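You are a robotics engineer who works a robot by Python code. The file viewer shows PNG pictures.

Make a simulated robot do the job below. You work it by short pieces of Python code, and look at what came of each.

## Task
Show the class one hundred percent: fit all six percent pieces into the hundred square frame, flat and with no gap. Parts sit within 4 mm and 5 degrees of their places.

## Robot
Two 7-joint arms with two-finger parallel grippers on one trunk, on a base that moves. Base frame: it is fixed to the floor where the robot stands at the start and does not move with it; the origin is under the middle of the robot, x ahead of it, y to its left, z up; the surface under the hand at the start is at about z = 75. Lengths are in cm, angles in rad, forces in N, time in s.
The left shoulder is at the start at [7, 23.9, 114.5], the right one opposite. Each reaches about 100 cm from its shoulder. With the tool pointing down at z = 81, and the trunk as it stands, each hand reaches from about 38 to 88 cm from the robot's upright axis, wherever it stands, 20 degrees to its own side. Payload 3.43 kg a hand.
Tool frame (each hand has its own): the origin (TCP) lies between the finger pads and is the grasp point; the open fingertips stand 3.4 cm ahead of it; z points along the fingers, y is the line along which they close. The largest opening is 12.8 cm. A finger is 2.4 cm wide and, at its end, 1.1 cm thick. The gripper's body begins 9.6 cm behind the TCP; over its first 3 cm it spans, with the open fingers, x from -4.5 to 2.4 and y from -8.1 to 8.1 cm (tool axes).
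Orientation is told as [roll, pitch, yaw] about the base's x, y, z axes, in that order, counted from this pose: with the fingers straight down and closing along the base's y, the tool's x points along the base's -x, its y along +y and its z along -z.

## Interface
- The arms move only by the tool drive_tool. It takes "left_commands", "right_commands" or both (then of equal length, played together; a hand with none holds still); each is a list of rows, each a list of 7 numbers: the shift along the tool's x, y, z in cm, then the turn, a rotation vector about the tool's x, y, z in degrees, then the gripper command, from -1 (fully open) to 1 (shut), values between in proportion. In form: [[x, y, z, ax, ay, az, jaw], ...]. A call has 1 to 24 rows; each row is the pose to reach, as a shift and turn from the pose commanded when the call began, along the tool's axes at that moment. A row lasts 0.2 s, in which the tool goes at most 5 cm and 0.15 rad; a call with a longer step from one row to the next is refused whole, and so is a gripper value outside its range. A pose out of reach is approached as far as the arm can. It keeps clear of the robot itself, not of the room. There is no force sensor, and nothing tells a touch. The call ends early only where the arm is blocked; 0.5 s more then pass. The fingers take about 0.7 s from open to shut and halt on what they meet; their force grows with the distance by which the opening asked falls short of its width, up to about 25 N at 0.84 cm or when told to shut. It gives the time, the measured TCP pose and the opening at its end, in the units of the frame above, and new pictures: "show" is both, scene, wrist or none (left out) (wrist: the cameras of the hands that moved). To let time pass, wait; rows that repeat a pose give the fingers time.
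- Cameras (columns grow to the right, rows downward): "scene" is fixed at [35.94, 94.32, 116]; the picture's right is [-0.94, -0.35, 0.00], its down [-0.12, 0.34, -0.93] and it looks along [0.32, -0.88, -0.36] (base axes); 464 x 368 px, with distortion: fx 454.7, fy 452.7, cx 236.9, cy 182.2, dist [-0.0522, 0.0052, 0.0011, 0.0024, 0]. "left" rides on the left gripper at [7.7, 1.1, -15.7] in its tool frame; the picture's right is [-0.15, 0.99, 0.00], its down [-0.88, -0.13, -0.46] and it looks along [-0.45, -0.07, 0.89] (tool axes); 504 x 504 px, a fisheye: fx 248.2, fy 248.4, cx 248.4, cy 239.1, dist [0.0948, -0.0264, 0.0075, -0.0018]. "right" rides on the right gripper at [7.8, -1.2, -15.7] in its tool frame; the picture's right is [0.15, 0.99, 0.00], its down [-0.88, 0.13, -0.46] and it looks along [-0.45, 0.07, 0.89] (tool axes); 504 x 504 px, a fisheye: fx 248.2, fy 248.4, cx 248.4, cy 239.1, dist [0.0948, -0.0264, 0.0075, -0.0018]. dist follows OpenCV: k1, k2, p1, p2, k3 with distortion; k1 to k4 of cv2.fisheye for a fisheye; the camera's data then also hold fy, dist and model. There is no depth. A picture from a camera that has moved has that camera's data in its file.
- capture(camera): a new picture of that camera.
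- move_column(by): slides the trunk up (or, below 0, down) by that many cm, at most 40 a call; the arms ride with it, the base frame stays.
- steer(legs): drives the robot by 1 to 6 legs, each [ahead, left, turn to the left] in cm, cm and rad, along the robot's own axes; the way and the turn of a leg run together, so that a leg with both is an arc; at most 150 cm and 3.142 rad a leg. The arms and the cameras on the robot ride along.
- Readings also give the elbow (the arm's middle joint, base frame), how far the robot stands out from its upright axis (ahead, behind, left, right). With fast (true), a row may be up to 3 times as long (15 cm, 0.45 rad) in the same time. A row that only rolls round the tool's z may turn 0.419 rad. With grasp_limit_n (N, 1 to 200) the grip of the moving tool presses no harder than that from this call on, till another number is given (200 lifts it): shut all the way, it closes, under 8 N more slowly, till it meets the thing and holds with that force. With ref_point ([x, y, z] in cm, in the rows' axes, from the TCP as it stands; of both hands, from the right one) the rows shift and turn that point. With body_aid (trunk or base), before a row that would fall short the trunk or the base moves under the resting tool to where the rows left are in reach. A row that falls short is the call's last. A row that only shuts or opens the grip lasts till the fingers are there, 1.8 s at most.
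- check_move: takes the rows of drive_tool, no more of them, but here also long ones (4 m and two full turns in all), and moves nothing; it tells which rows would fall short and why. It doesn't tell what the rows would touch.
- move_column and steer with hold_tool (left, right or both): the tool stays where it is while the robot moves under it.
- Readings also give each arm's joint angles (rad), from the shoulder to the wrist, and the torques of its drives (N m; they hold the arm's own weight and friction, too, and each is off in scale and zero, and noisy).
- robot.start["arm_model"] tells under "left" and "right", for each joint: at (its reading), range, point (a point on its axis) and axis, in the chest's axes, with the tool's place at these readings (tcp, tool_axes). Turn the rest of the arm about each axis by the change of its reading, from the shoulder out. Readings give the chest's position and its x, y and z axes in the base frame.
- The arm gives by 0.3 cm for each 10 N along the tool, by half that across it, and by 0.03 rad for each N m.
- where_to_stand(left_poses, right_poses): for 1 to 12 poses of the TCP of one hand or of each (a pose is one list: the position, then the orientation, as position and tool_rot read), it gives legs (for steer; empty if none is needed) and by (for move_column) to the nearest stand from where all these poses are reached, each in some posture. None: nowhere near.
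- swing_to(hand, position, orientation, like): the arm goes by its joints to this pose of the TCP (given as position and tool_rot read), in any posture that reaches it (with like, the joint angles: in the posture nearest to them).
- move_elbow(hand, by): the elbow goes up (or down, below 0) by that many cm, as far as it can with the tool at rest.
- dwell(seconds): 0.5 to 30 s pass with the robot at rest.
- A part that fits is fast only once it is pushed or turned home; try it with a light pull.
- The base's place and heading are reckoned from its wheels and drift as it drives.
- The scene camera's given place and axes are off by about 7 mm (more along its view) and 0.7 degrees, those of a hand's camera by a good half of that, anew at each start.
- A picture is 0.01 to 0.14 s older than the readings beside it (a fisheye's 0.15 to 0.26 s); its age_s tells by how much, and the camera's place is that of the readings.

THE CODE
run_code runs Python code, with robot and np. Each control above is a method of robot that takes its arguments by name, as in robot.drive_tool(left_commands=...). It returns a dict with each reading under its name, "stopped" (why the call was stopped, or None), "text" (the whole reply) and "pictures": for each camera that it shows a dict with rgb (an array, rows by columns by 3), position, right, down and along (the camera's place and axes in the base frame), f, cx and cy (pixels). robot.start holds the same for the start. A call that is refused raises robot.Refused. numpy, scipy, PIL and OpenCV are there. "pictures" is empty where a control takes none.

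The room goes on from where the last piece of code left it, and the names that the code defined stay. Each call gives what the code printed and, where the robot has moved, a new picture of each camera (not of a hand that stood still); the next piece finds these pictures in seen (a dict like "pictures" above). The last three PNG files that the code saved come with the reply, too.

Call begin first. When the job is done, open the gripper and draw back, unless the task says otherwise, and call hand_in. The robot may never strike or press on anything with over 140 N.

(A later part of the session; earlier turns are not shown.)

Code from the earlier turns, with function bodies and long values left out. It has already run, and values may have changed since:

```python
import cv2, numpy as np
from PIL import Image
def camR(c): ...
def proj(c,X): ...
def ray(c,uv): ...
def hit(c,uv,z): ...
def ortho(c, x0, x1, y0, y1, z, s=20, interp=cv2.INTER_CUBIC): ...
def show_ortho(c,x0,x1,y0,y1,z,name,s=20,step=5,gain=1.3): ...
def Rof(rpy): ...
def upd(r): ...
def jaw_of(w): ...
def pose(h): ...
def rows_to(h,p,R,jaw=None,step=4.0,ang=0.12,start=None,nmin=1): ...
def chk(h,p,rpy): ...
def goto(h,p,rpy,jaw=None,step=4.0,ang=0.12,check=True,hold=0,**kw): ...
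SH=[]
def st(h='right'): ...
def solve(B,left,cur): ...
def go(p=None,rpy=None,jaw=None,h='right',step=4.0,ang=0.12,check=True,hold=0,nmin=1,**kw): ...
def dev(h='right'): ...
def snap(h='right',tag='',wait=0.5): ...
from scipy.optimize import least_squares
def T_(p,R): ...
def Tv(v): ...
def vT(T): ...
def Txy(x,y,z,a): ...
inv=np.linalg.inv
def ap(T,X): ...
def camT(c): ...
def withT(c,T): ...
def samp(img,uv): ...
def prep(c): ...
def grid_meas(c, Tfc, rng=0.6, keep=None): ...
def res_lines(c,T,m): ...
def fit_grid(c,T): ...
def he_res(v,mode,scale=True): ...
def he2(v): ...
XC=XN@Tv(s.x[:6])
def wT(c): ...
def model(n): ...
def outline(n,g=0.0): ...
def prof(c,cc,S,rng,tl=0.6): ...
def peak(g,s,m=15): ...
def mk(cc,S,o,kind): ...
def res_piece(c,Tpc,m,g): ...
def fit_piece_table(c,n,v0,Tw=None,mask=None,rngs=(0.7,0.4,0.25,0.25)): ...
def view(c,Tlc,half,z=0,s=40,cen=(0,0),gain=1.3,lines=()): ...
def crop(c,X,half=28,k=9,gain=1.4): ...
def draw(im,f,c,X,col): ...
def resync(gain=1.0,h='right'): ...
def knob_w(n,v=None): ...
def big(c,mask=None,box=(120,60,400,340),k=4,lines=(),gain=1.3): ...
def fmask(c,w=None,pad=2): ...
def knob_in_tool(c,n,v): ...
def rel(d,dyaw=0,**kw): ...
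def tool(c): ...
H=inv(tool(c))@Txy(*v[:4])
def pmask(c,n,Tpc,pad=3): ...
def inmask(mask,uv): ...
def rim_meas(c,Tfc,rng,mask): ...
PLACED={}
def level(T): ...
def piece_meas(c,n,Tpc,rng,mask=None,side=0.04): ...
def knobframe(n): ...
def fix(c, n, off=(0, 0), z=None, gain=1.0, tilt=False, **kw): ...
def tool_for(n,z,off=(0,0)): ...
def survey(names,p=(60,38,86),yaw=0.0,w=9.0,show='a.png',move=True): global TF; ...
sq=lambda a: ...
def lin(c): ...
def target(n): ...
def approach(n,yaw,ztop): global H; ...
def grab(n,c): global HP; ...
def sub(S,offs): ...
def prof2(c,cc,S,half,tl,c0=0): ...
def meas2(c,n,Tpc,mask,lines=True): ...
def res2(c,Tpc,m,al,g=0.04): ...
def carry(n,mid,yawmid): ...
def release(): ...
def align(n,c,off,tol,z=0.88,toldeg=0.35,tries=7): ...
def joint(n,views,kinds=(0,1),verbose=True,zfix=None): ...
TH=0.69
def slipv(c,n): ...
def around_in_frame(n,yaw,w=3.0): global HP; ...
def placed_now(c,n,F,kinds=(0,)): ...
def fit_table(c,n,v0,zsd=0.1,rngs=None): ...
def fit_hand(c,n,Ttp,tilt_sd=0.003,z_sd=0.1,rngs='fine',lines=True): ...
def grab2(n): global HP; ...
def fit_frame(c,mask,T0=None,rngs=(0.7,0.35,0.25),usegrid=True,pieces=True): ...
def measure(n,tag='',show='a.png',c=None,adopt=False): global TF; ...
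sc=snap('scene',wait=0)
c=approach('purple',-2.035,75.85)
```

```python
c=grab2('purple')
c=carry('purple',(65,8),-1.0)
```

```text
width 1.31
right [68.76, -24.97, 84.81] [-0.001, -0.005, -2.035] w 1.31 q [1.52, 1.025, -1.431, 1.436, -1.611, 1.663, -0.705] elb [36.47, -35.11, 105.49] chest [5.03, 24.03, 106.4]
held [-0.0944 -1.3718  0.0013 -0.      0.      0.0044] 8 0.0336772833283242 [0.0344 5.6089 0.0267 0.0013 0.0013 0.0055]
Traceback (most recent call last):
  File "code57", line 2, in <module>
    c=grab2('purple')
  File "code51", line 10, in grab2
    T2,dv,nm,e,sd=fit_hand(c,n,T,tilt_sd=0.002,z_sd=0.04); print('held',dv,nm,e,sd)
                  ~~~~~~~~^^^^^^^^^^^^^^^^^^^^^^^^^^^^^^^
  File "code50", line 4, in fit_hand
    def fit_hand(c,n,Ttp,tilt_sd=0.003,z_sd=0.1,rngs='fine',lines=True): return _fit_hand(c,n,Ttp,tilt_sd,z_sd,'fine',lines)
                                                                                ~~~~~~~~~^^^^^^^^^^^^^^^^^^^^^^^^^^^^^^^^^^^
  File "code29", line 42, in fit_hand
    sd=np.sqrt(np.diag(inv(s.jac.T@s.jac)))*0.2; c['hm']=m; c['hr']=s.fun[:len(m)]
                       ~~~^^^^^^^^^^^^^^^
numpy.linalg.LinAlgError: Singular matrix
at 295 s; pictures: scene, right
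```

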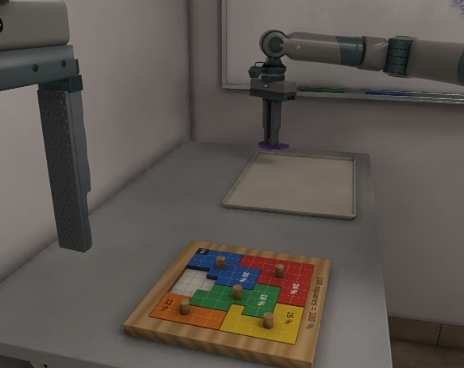

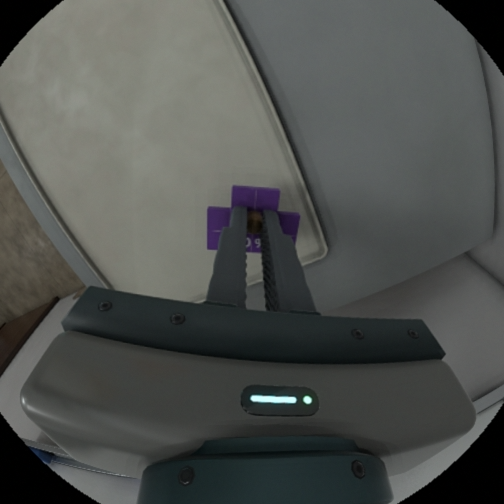

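```python
c=SH[-1]; n='purple'
for nm_,T in(('as on the table',H),):
    m=meas2(c,n,inv(T)@XC,fmask(c,pad=1)); print(len(m)); print(np.c_[m[:,:2],m[:,7:9],m[:,10:12],res2(c,inv(T)@XC,m,np.ones(4)*.5)].round(2))
im=big(c,fmask(c,pad=1),box=(190,165,320,275),k=8,lines=[(inv(H)@XC,outline(n,0.05),(0,255,255))])
for r_ in m: cv2.circle(im,tuple(np.round((r_[3:5]-[190,165]+.5)*8-.5).astype(int)),2,(255,0,0),-1)
Image.fromarray(im).save('a.png')
```

```text
15
[[ 0.    2.45 -1.    0.    0.    0.    0.43]
 [ 0.    1.55 -1.    0.    0.    0.    0.33]
 [-3.45 -1.    0.   -1.    0.    0.   -0.11]
 [ 4.    0.    1.    0.    1.   -0.26 -0.36]
 [ 4.    0.55  1.    0.    1.   -0.26 -0.37]
 [ 2.    2.    1.    0.    1.   -0.16  0.01]
 [ 2.    2.55  1.    0.    1.   -0.16  0.05]
 [-2.    2.55 -1.    0.    1.   -0.05 -0.07]
 [-2.    2.   -1.    0.    1.   -0.05 -0.  ]
 [-4.    0.55 -1.    0.    1.   -0.15  0.18]
 [-4.    0.   -1.    0.    1.   -0.15  0.17]
 [-4.   -0.55 -1.    0.    1.   -0.15  0.22]
 [-4.   -1.45 -1.    0.    1.   -0.15  0.3 ]
 [-4.   -2.   -1.    0.    1.   -0.15  0.3 ]
 [-4.   -2.55 -1.    0.    1.   -0.15  0.36]]
at 295 s; pictures: a.png
```

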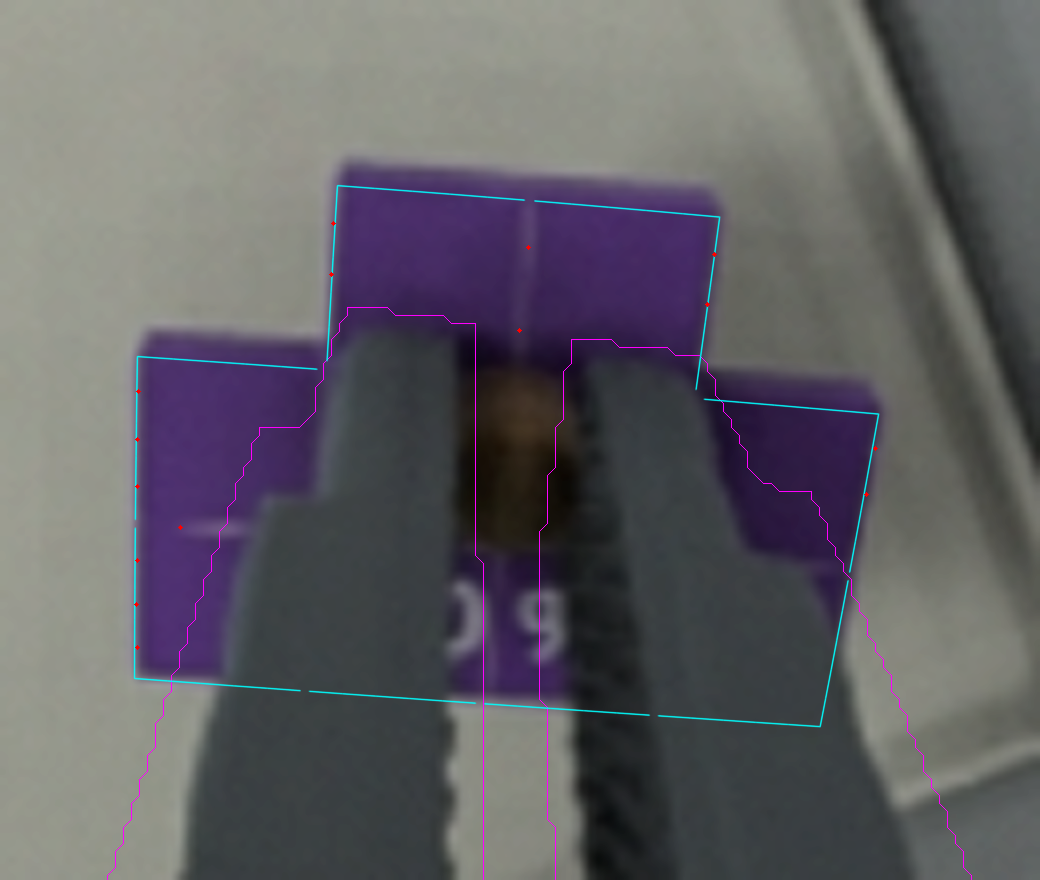

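```python
def fit_hand(c,n,Ttp,tilt_sd=0.003,z_sd=0.1,rngs=None,lines=True,xy_sd=(0.15,0.15)):
    mask=fmask(c,pad=1); K=knobframe(n); v=np.r_[np.zeros(6),[0.5]*4]; Tf=lambda v:Ttp@K@Tv(v)@inv(K)
    for it in range(3):
        m=meas2(c,n,inv(Tf(v))@XC,mask,lines)
        if len(m)<4: return Ttp,v[:6]*np.nan,len(m),np.nan,v[:6]*np.nan
        s=least_squares(lambda v:np.r_[res2(c,inv(Tf(v))@XC,m,v[6:]),0.3*v[:2]/np.array(xy_sd),0.3*v[5]/0.03,0.3*v[2]/z_sd,0.3*v[3:5]/tilt_sd,0.3*(v[6:]-.5)/.25],v,loss='soft_l1',f_scale=0.25); v=s.x
    sd=np.sqrt(np.diag(inv(s.jac.T@s.jac)))*0.2; c['hm']=m; c['hr']=s.fun[:len(m)]
    return Tf(v),v[:6],len(m),np.median(np.abs(s.fun[:len(m)])),sd[:6]
H0=H.copy(); H0[0,3]+=0.045
HP,dv,nm,e,sd=fit_hand(c,'purple',H0,tilt_sd=0.002,z_sd=0.03,xy_sd=(0.15,0.004)); print(dv,nm,e,sd)
Image.fromarray(big(c,None,box=(190,165,320,275),k=8,lines=[(inv(HP)@XC,outline(n,0.05),(0,255,255)),(inv(HP)@XC,outline(n,0.05)-[0,0,TH],(255,255,0))])).save('b.png')
c=carry('purple',(65,8),-1.0)
```

```text
[ 0.0154 -0.      0.0179 -0.0001  0.0001  0.008 ] 20 0.06972313338494768 [0.0052 0.0027 0.0204 0.0013 0.0013 0.0028]
right [62.34, 39.01, 83.72] [0.004, -0.001, -0.002] w 1.31 q [1.536, -0.068, -1.494, 1.374, -1.625, 1.635, -1.705] elb [54.01, 6.09, 105.41] chest [4.98, 24.11, 106.54]
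[purple hover] err(mm) [ 0.53  0.12 31.5 ] rot(deg) [ 0.07  0.04 -0.12] | slip [0.07 0.17 0.71] [-0.02 -0.   -0.19] 19 0.08 | frame (0, 31, 97, 0.116, [0.16, 0.01, -0.07]) [55.435 38.738 75.949  0.001  0.     0.065] | dev [ 0.01 -0.01  0.03]
at 303 s; pictures: scene, right, b.png, a.png
```

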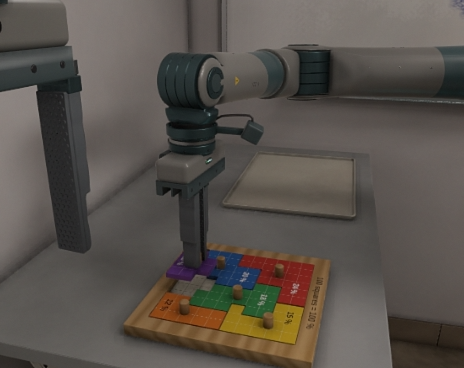

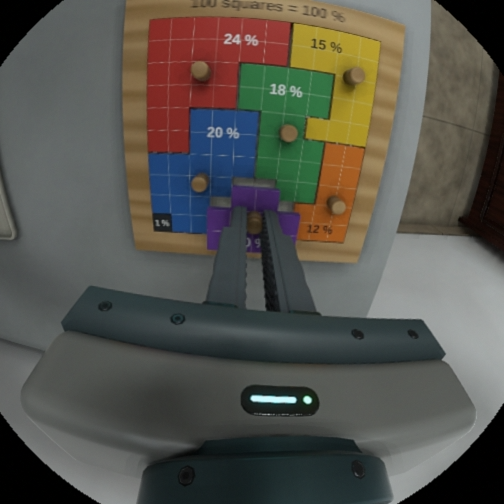

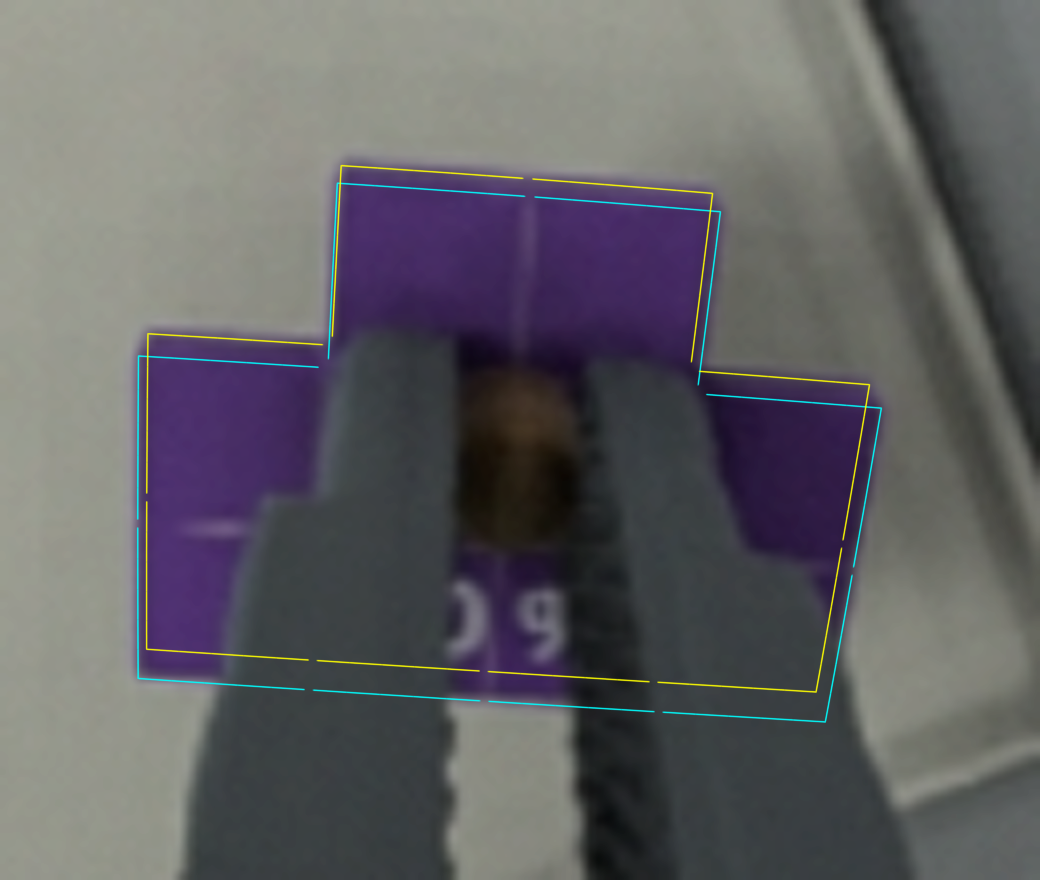

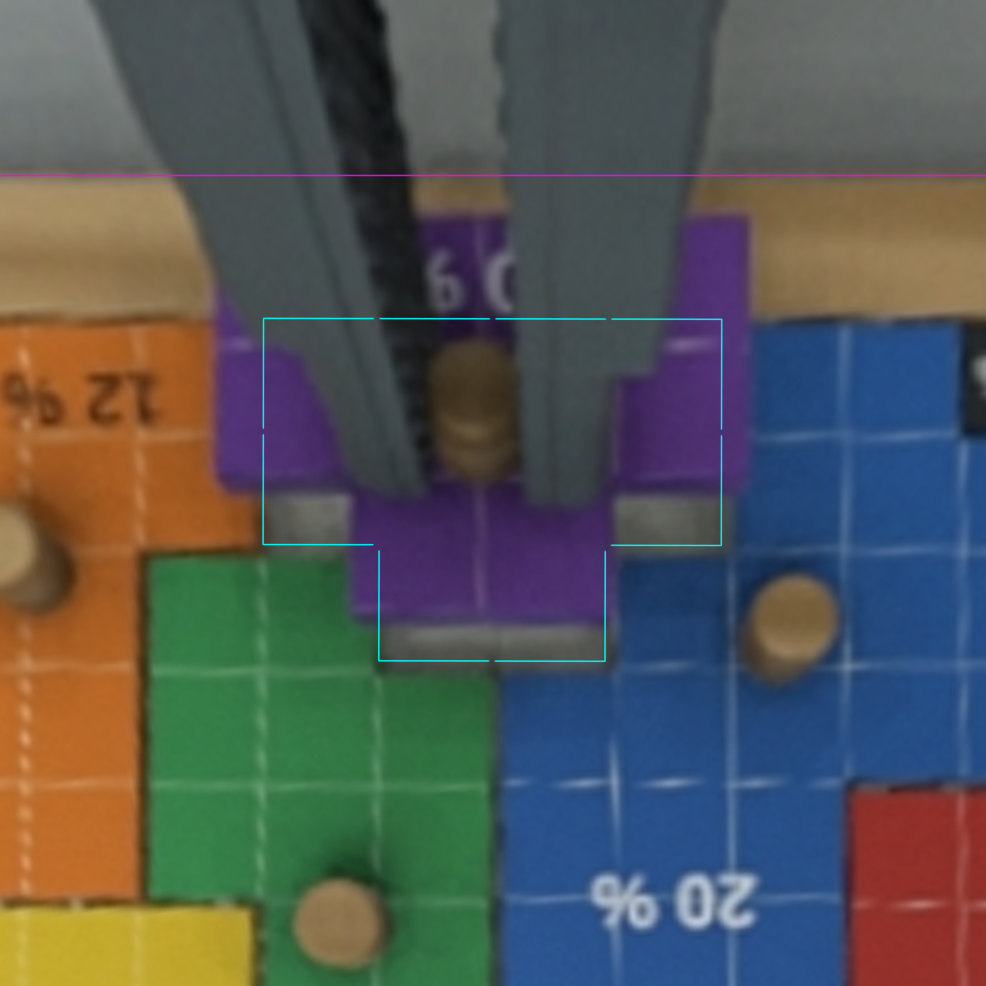

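```python
c,ok=align('purple',c,(0.01,-0.045),(0.035,0.05),z=0.88,toldeg=0.4); print(ok)
if ok:
    rel([0,0,0.48-c['err'][2]],step=0.12); c=measure('purple','enter')
sc=snap('scene',wait=0); Image.fromarray(big(sc,box=(140,235,260,325),k=8)).save('c.png')
```

```text
[purple align0] err(mm) [ 0.41 -0.46  8.4 ] rot(deg) [-0.03  0.15  0.35] | slip [0.14 0.41 0.96] [-0.02  0.03  0.04] 21 0.13 | frame (0, 28, 94, 0.12, [0.23, -0.02, -0.11]) [55.491 38.716 76.132  0.003 -0.001  0.066] | dev [ 0.1  -0.03  0.18]
True
[purple enter] err(mm) [-0.2  -0.44  4.81] rot(deg) [-0.04  0.15  0.37] | slip [ 0.24 -0.16  0.47] [-0.   -0.02 -0.29] 16 0.05 | frame (0, 28, 94, 0.124, [0.22, 0.01, -0.1]) [55.651 38.809 76.     0.003 -0.001  0.066] | dev [0.2  0.06 0.05]
at 307 s; pictures: scene, right, a.png, c.png
```

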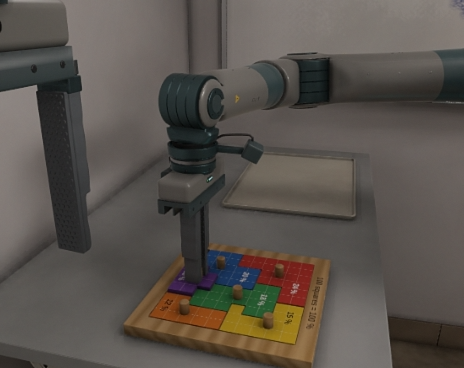

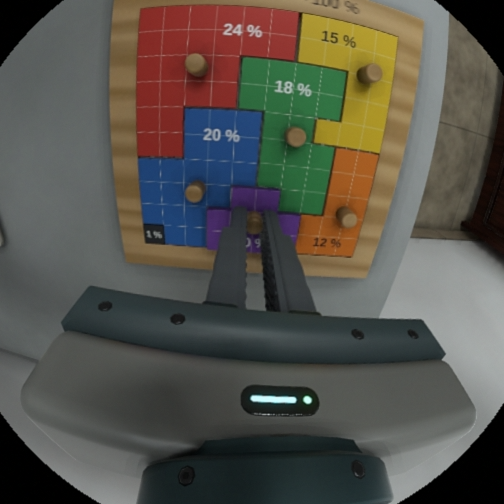

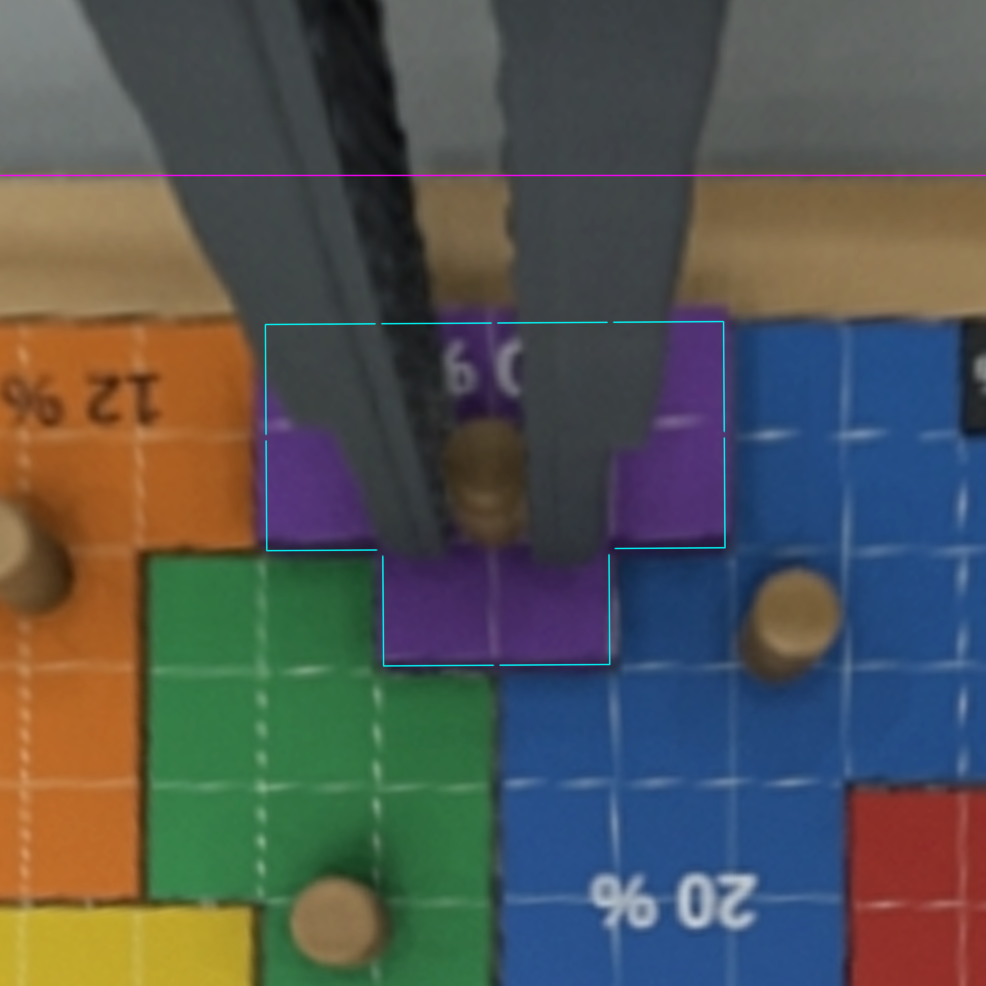

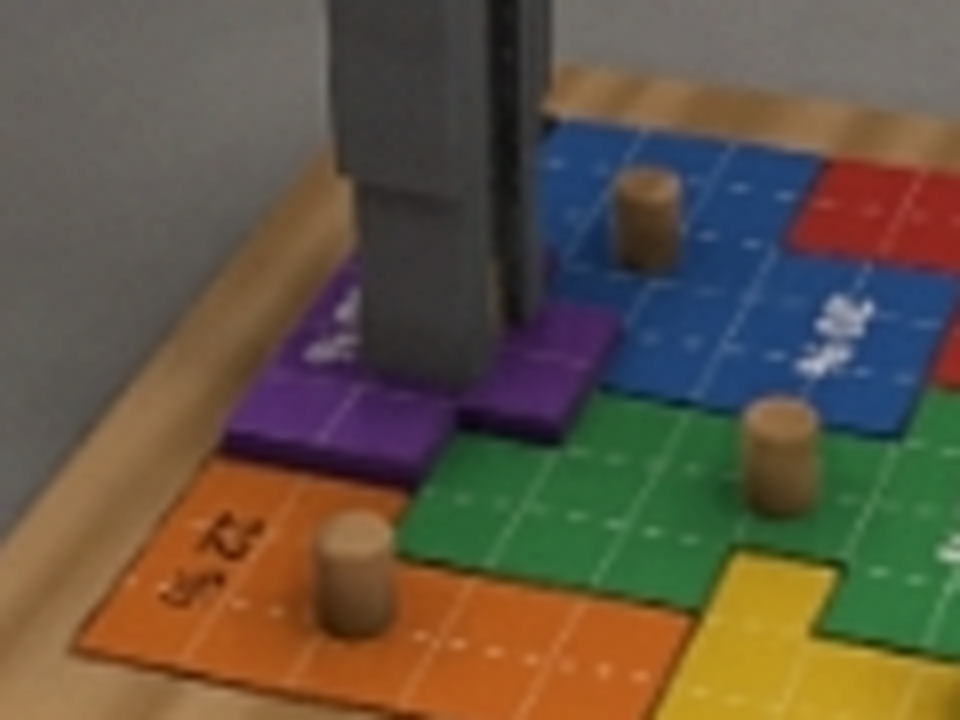

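```python
fix(c,'purple',off=(0.0,-0.04),z=0.25,step=0.1,gain=0.5); c=measure('purple','lower')
if c['err'][2]<0.38:
    fix(c,'purple',off=(0.0,-0.04),z=0.05,step=0.1,gain=0.5); c=measure('purple','lower2')
sc=snap('scene',wait=0); Image.fromarray(big(sc,box=(140,235,260,325),k=8)).save('c.png')
```

```text
[purple lower] err(mm) [-0.15  0.36  2.74] rot(deg) [-0.09  0.23 -0.14] | slip [0.22 0.42 0.73] [-0.02  0.02  0.3 ] 20 0.13 | frame (0, 28, 92, 0.113, [0.23, -0.0, -0.09]) [55.623 38.798 75.843  0.002 -0.     0.066] | dev [ 0.17  0.14 -0.09]
[purple lower2] err(mm) [-0.17 -1.2   0.52] rot(deg) [-0.07  0.24 -0.14] | slip [0.24 0.02 0.55] [-0.    0.01 -0.29] 13 0.09 | frame (0, 27, 92, 0.111, [0.18, 0.03, -0.07]) [55.615 38.774 75.983  0.001 -0.     0.066] | dev [ 0.16 -0.    0.05]
at 310 s; pictures: scene, right, a.png, c.png
```

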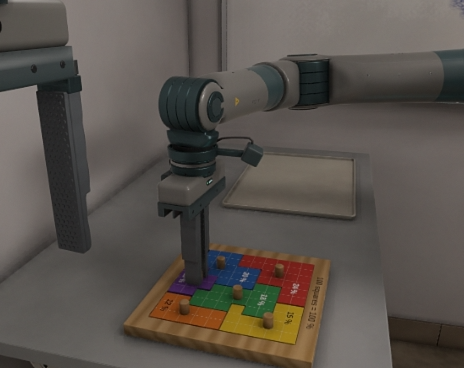

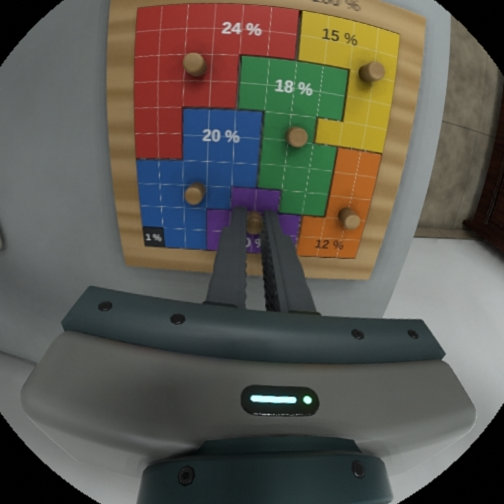

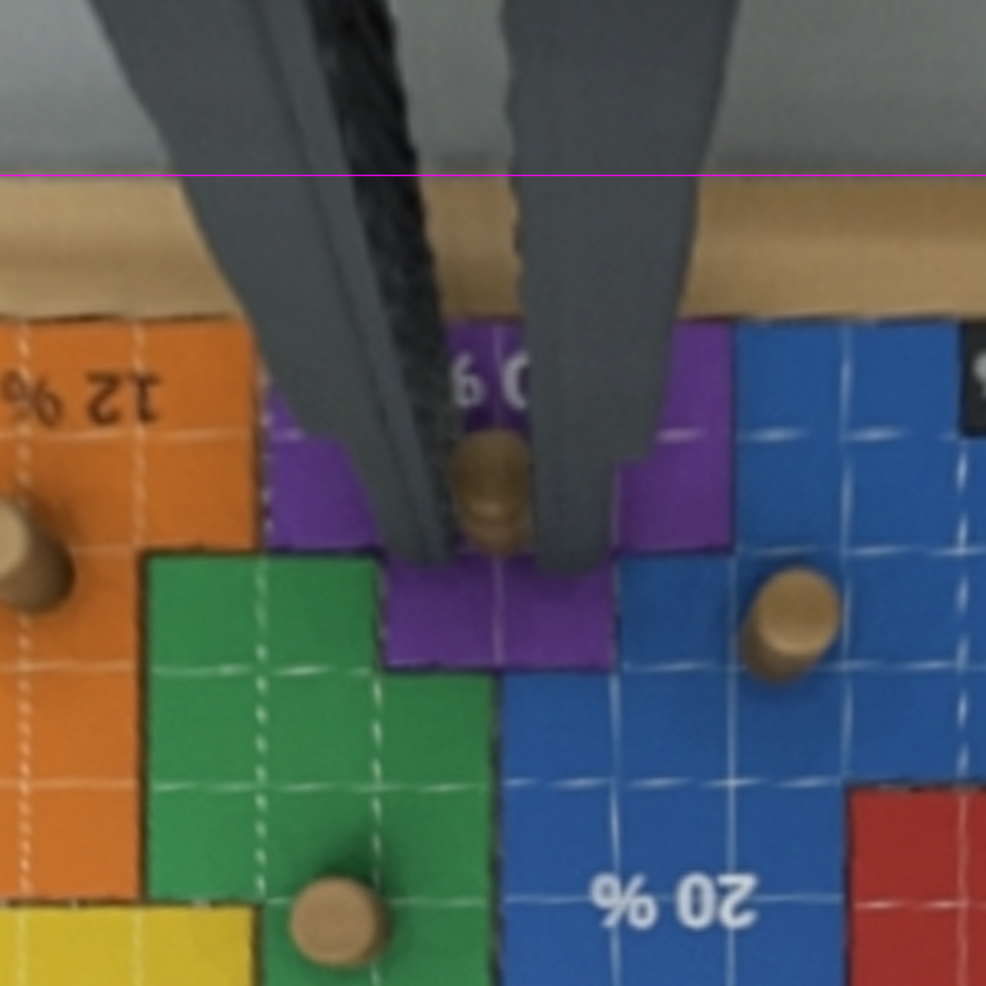

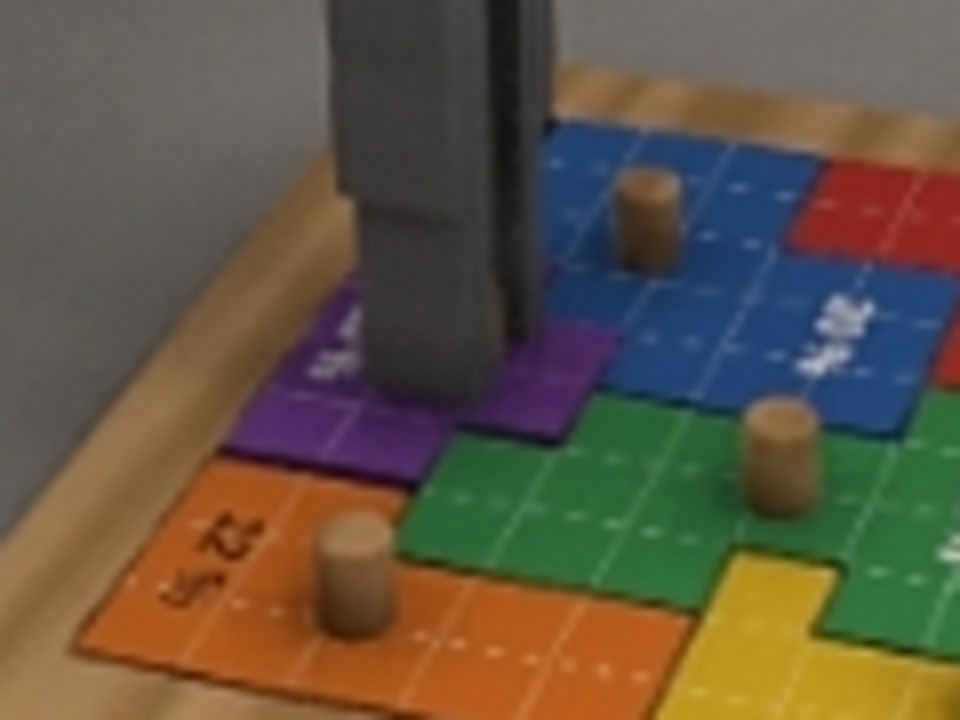

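```python
fix(c,'purple',off=(0.0,-0.04),z=0.02,step=0.1,gain=0.7,nmin=2); c=measure('purple','even',show=None)
release()
names=['red','yellow','blue','green','orange','purple']; USEP=False; FV=[]
keepP=dict(PLACED)
for p,y,sh in(((62,39,87),0.0,'a.png'),((57,43,87),1.0,None),((57,33,87),-1.4,None),((52,35,87),-2.4,None)):
    if y==-1.4: go([57,38,88],[0,0,-0.2],step=3)
    c,o=survey(names,p=p,yaw=y,w=12.6,show=sh); FV.append(c)
for n in names: joint(n,FV,(0,))
```

```text
[purple even] err(mm) [-0.12 -0.1   0.22] rot(deg) [-0.15  0.29  0.36] | slip [0.28 0.18 0.79] [-0.01 -0.01 -0.08] 18 0.07 | frame (0, 27, 93, 0.123, [0.2, 0.05, -0.09]) [55.628 38.788 75.947 -0.    -0.001  0.065] | dev [0.17 0.07 0.02]
width 2.8
frame (0, 40, 0.029) [55.554 38.748 75.931  0.002 -0.001  0.067]
  red     off(mm) [-0.88 -0.95] yaw 0.04 n 45 16 | free fit dz(mm) 0.79 tilt [0.51 0.32]
  yellow  off(mm) [-0.97  1.36] yaw 0.02 n 27 11 | free fit dz(mm) -0.01 tilt [ 0.97 -0.83]
  blue    off(mm) [ 0.1  -0.91] yaw 0.4 n 35 14 | free fit dz(mm) 1.3 tilt [-0.23 -0.4 ]
  green   off(mm) [-0.53  0.39] yaw -0.16 n 31 12 | free fit dz(mm) 2.62 tilt [ 0.14 -2.6 ]
  orange  off(mm) [0.02 1.02] yaw 0.22 n 14 4 | free fit dz(mm) 0.39 tilt [ 1.39 -0.8 ]
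  purple  off(mm) [-0.11  0.41] yaw 0.36 n 17 10 | free fit dz(mm) 0.01 tilt [-1.69 -0.13]
frame (0, 38, 0.053) [55.487 38.71  75.978 -0.001 -0.001  0.063]
  red     off(mm) [-0.88 -0.76] yaw 0.04 n 47 18 | free fit dz(mm) 0.63 tilt [0.27 0.31]
  yellow  off(mm) [-0.87  1.35] yaw 0.03 n 25 9 | free fit dz(mm) 0.59 tilt [ 0.84 -0.65]
  blue    off(mm) [ 0.13 -0.85] yaw 0.29 n 43 20 | free fit dz(mm) 0.59 tilt [ 0.81 -0.14]
  green   off(mm) [-0.43  0.38] yaw -0.24 n 29 10 | free fit dz(mm) 2.59 tilt [ 0.24 -2.14]
  orange  off(mm) [0.31 1.12] yaw 0.14 n 17 5 | free fit dz(mm) -0.39 tilt [ 0.71 -0.19]
  purple  off(mm) [-0.07  0.33] yaw 0.42 n 11 5 | free fit dz(mm) 0.78 tilt [ 0.86 -0.37]
frame (0, 36, 0.057) [55.545 38.665 76.026 -0.001 -0.001  0.066]
  red     off(mm) [-1.   -1.21] yaw 0.11 n 36 13 | free fit dz(mm) 0.91 tilt [0.49 0.59]
  yellow  off(mm) [-0.87  0.91] yaw 0.07 n 30 13 | free fit dz(mm) 0.47 tilt [ 1.22 -0.69]
  blue    off(mm) [ 0.05 -1.15] yaw 0.42 n 36 13 | free fit dz(mm) 0.54 tilt [ 0.41 -0.14]
  green   off(mm) [-0.67 -0.02] yaw -0.18 n 36 16 | free fit dz(mm) 2.59 tilt [ 0.46 -3.14]
  orange  off(mm) [0.15 0.65] yaw 0.2 n 20 8 | free fit dz(mm) -0.65 tilt [ 0.12 -0.34]
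  purple  off(mm) [-0.16  0.15] yaw 0.33 n 17 10 | free fit dz(mm) 0.65 tilt [-1.23 -0.51]
frame (0, 38, 0.05) [55.553 38.652 75.938 -0.     0.001  0.066]
  red     off(mm) [-1.27 -1.15] yaw 0.02 n 42 13 | free fit dz(mm) 0.17 tilt [0.33 0.38]
  yellow  off(mm) [-1.21  1.03] yaw 0.06 n 27 10 | free fit dz(mm) -0.6 tilt [ 0.23 -1.05]
  blue    off(mm) [-0.11 -1.03] yaw 0.25 n 40 16 | free fit dz(mm) -0.32 tilt [0.93 0.78]
  green   off(mm) [-0.76  0.01] yaw -0.23 n 33 15 | free fit dz(mm) 2.63 tilt [ 0.58 -3.01]
  orange  off(mm) [-0.13  0.59] yaw 0.05 n 18 5 | free fit dz(mm) 1.39 tilt [-0.06 -1.79]
  purple  off(mm) [-0.32 -0.02] yaw 0.4 n 17 10 | free fit dz(mm) 0.66 tilt [-1.45 -0.43]
red (0,) off [-0.89 -0.96] top 0.642 yaw 0.01 [29, 29, 23, 29] 0.141
yellow (0,) off [-0.75  1.  ] top 0.717 yaw 0.07 [16, 16, 17, 17] 0.086
blue (0,) off [ 0.04 -0.81] top 0.699 yaw 0.28 [21, 23, 23, 23] 0.117
green (0,) off [-0.64  0.13] top 0.695 yaw -0.25 [19, 20, 19, 19] 0.107
orange (0,) off [-0.12  0.59] top 0.733 yaw 0.35 [10, 12, 12, 13] 0.119
purple (0,) off [-0.68  0.08] top 0.725 yaw 0.42 [7, 6, 7, 7] 0.075
at 327 s; pictures: scene, right, a.png
```

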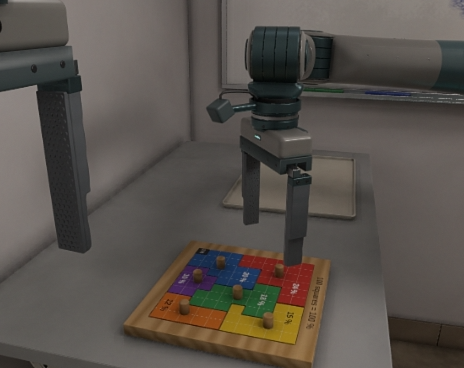

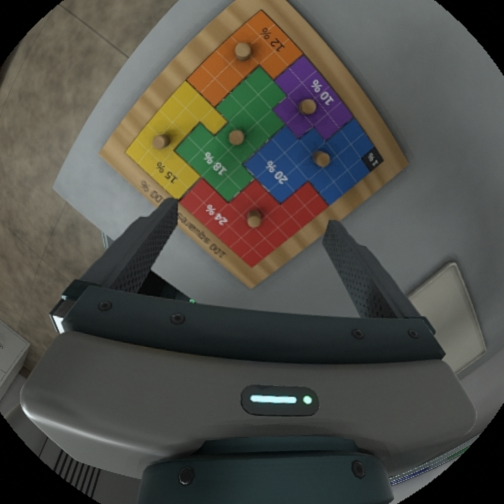

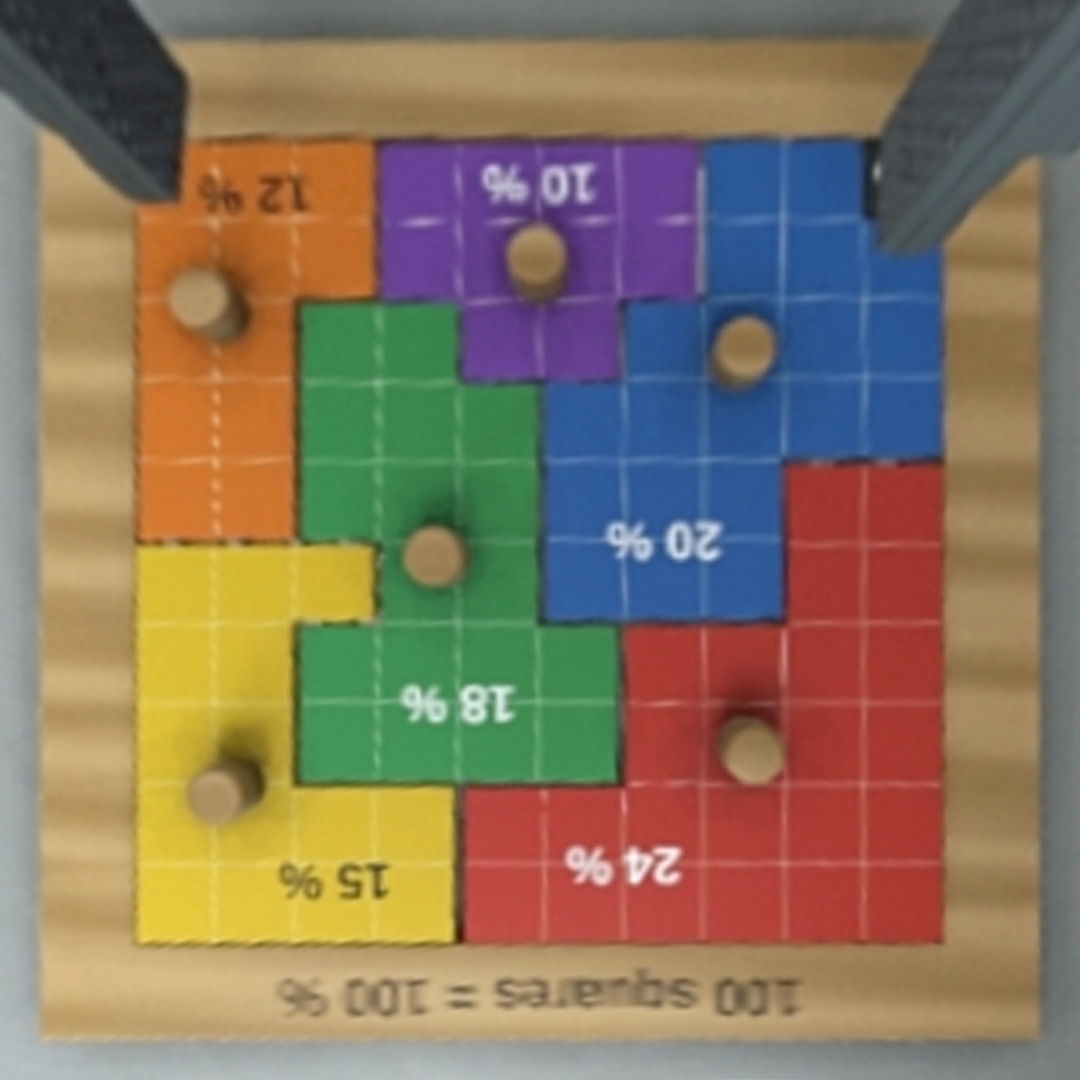

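```python
for n in names:
    v=joint(n,FV,(0,),verbose=False); T=Txy(*v)
    ms=[piece_meas(x,n,inv(T)@x['Tfc'],0.25,fmask(x)) for x in FV]; ms=[m[m[:,10]==0] for m in ms]
    s=least_squares(lambda u:np.concatenate([res_piece(x,inv(T@Tv(u))@x['Tfc'],m,0) for x,m in zip(FV,ms)]),np.zeros(6),loss='cauchy',f_scale=0.25)
    sd=np.sqrt(np.diag(inv(s.jac.T@s.jac)))*0.2
    print(n,'top',round(v[2]+s.x[2],3),'tilt deg',np.degrees(s.x[3:5]).round(2),'+-',np.degrees(sd[3:5]).round(2))
go([52,35,97],step=3,jaw=-1.0); go([53,15,100],[0,0,-1.2],step=3.5); go([52,-2,102],[0,0,0],step=3.5); st()
upd(robot.dwell(seconds=2))
sc=snap('scene',wait=0); Image.fromarray(big(sc,box=(115,225,345,368),k=6)).save('c.png')
```

```text
red top 0.639 tilt deg [-0.1  -0.03] +- [0.39 0.36]
yellow top 0.714 tilt deg [-0.48  0.37] +- [0.59 0.52]
blue top 0.695 tilt deg [ 0.58 -0.92] +- [0.47 0.42]
green top 0.725 tilt deg [-0.21 -1.51] +- [0.47 0.96]
orange top 0.766 tilt deg [-1.5  -0.93] +- [1.17 0.6 ]
purple top 0.73 tilt deg [ 0.68 -0.11] +- [2.19 0.75]
right [52.25, -1.99, 102.16] [0.002, 0.003, 0.0] w 12.61 q [1.895, 0.902, -1.408, 2.084, -1.178, 1.822, -1.897] elb [38.97, -31.95, 116.2] chest [5.04, 23.95, 106.4]
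at 335 s; pictures: scene, right, c.png
```

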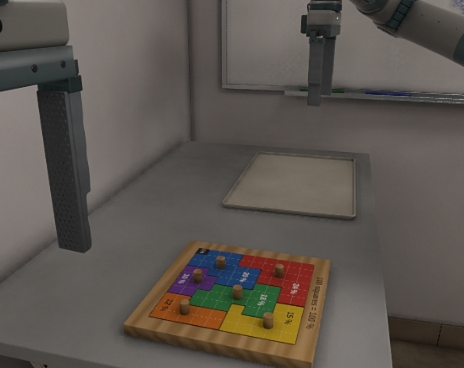

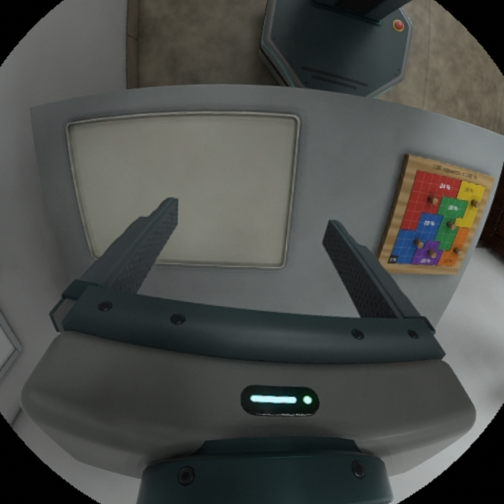

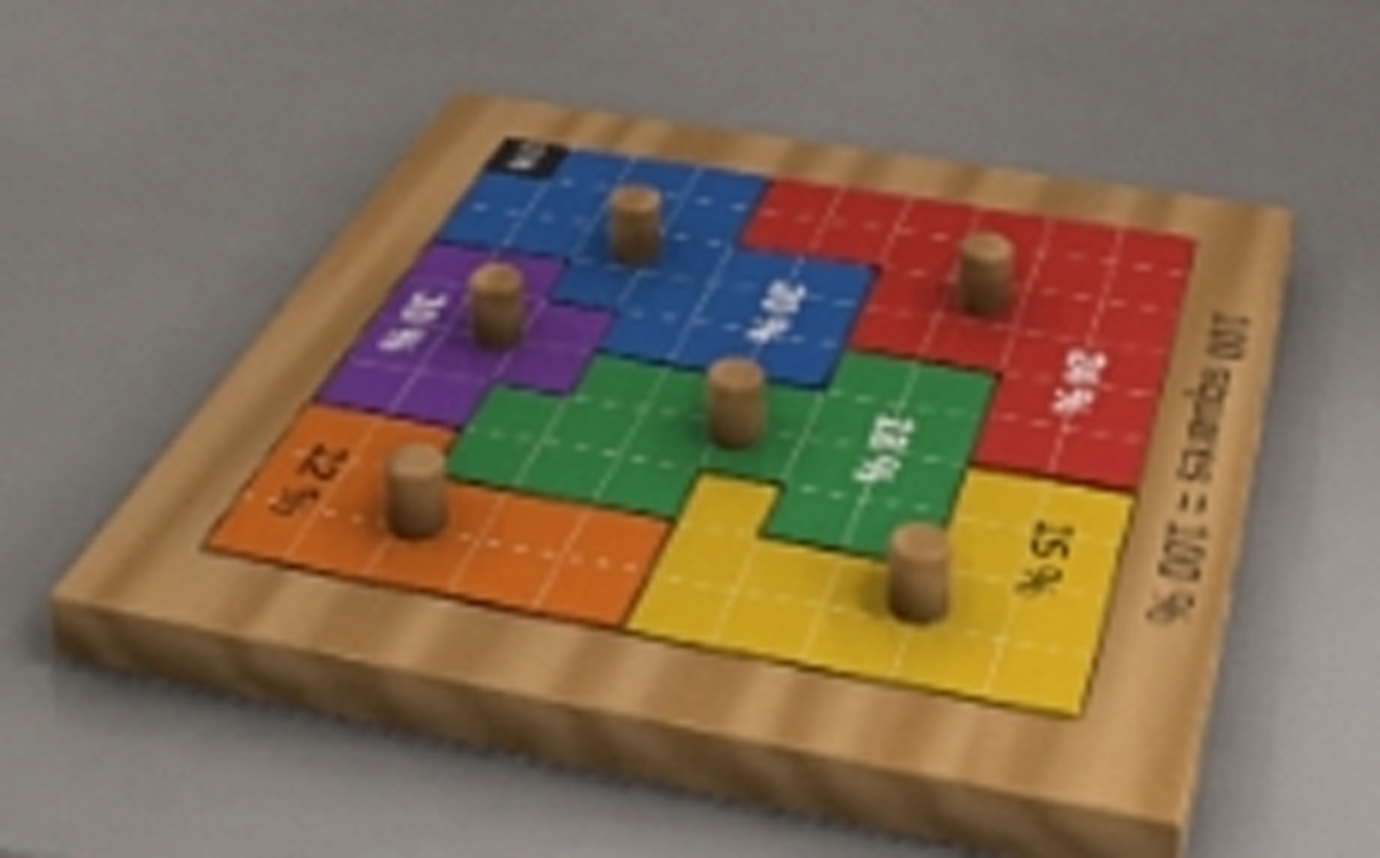

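Request:
hand_in()

```text
Handed in.
```

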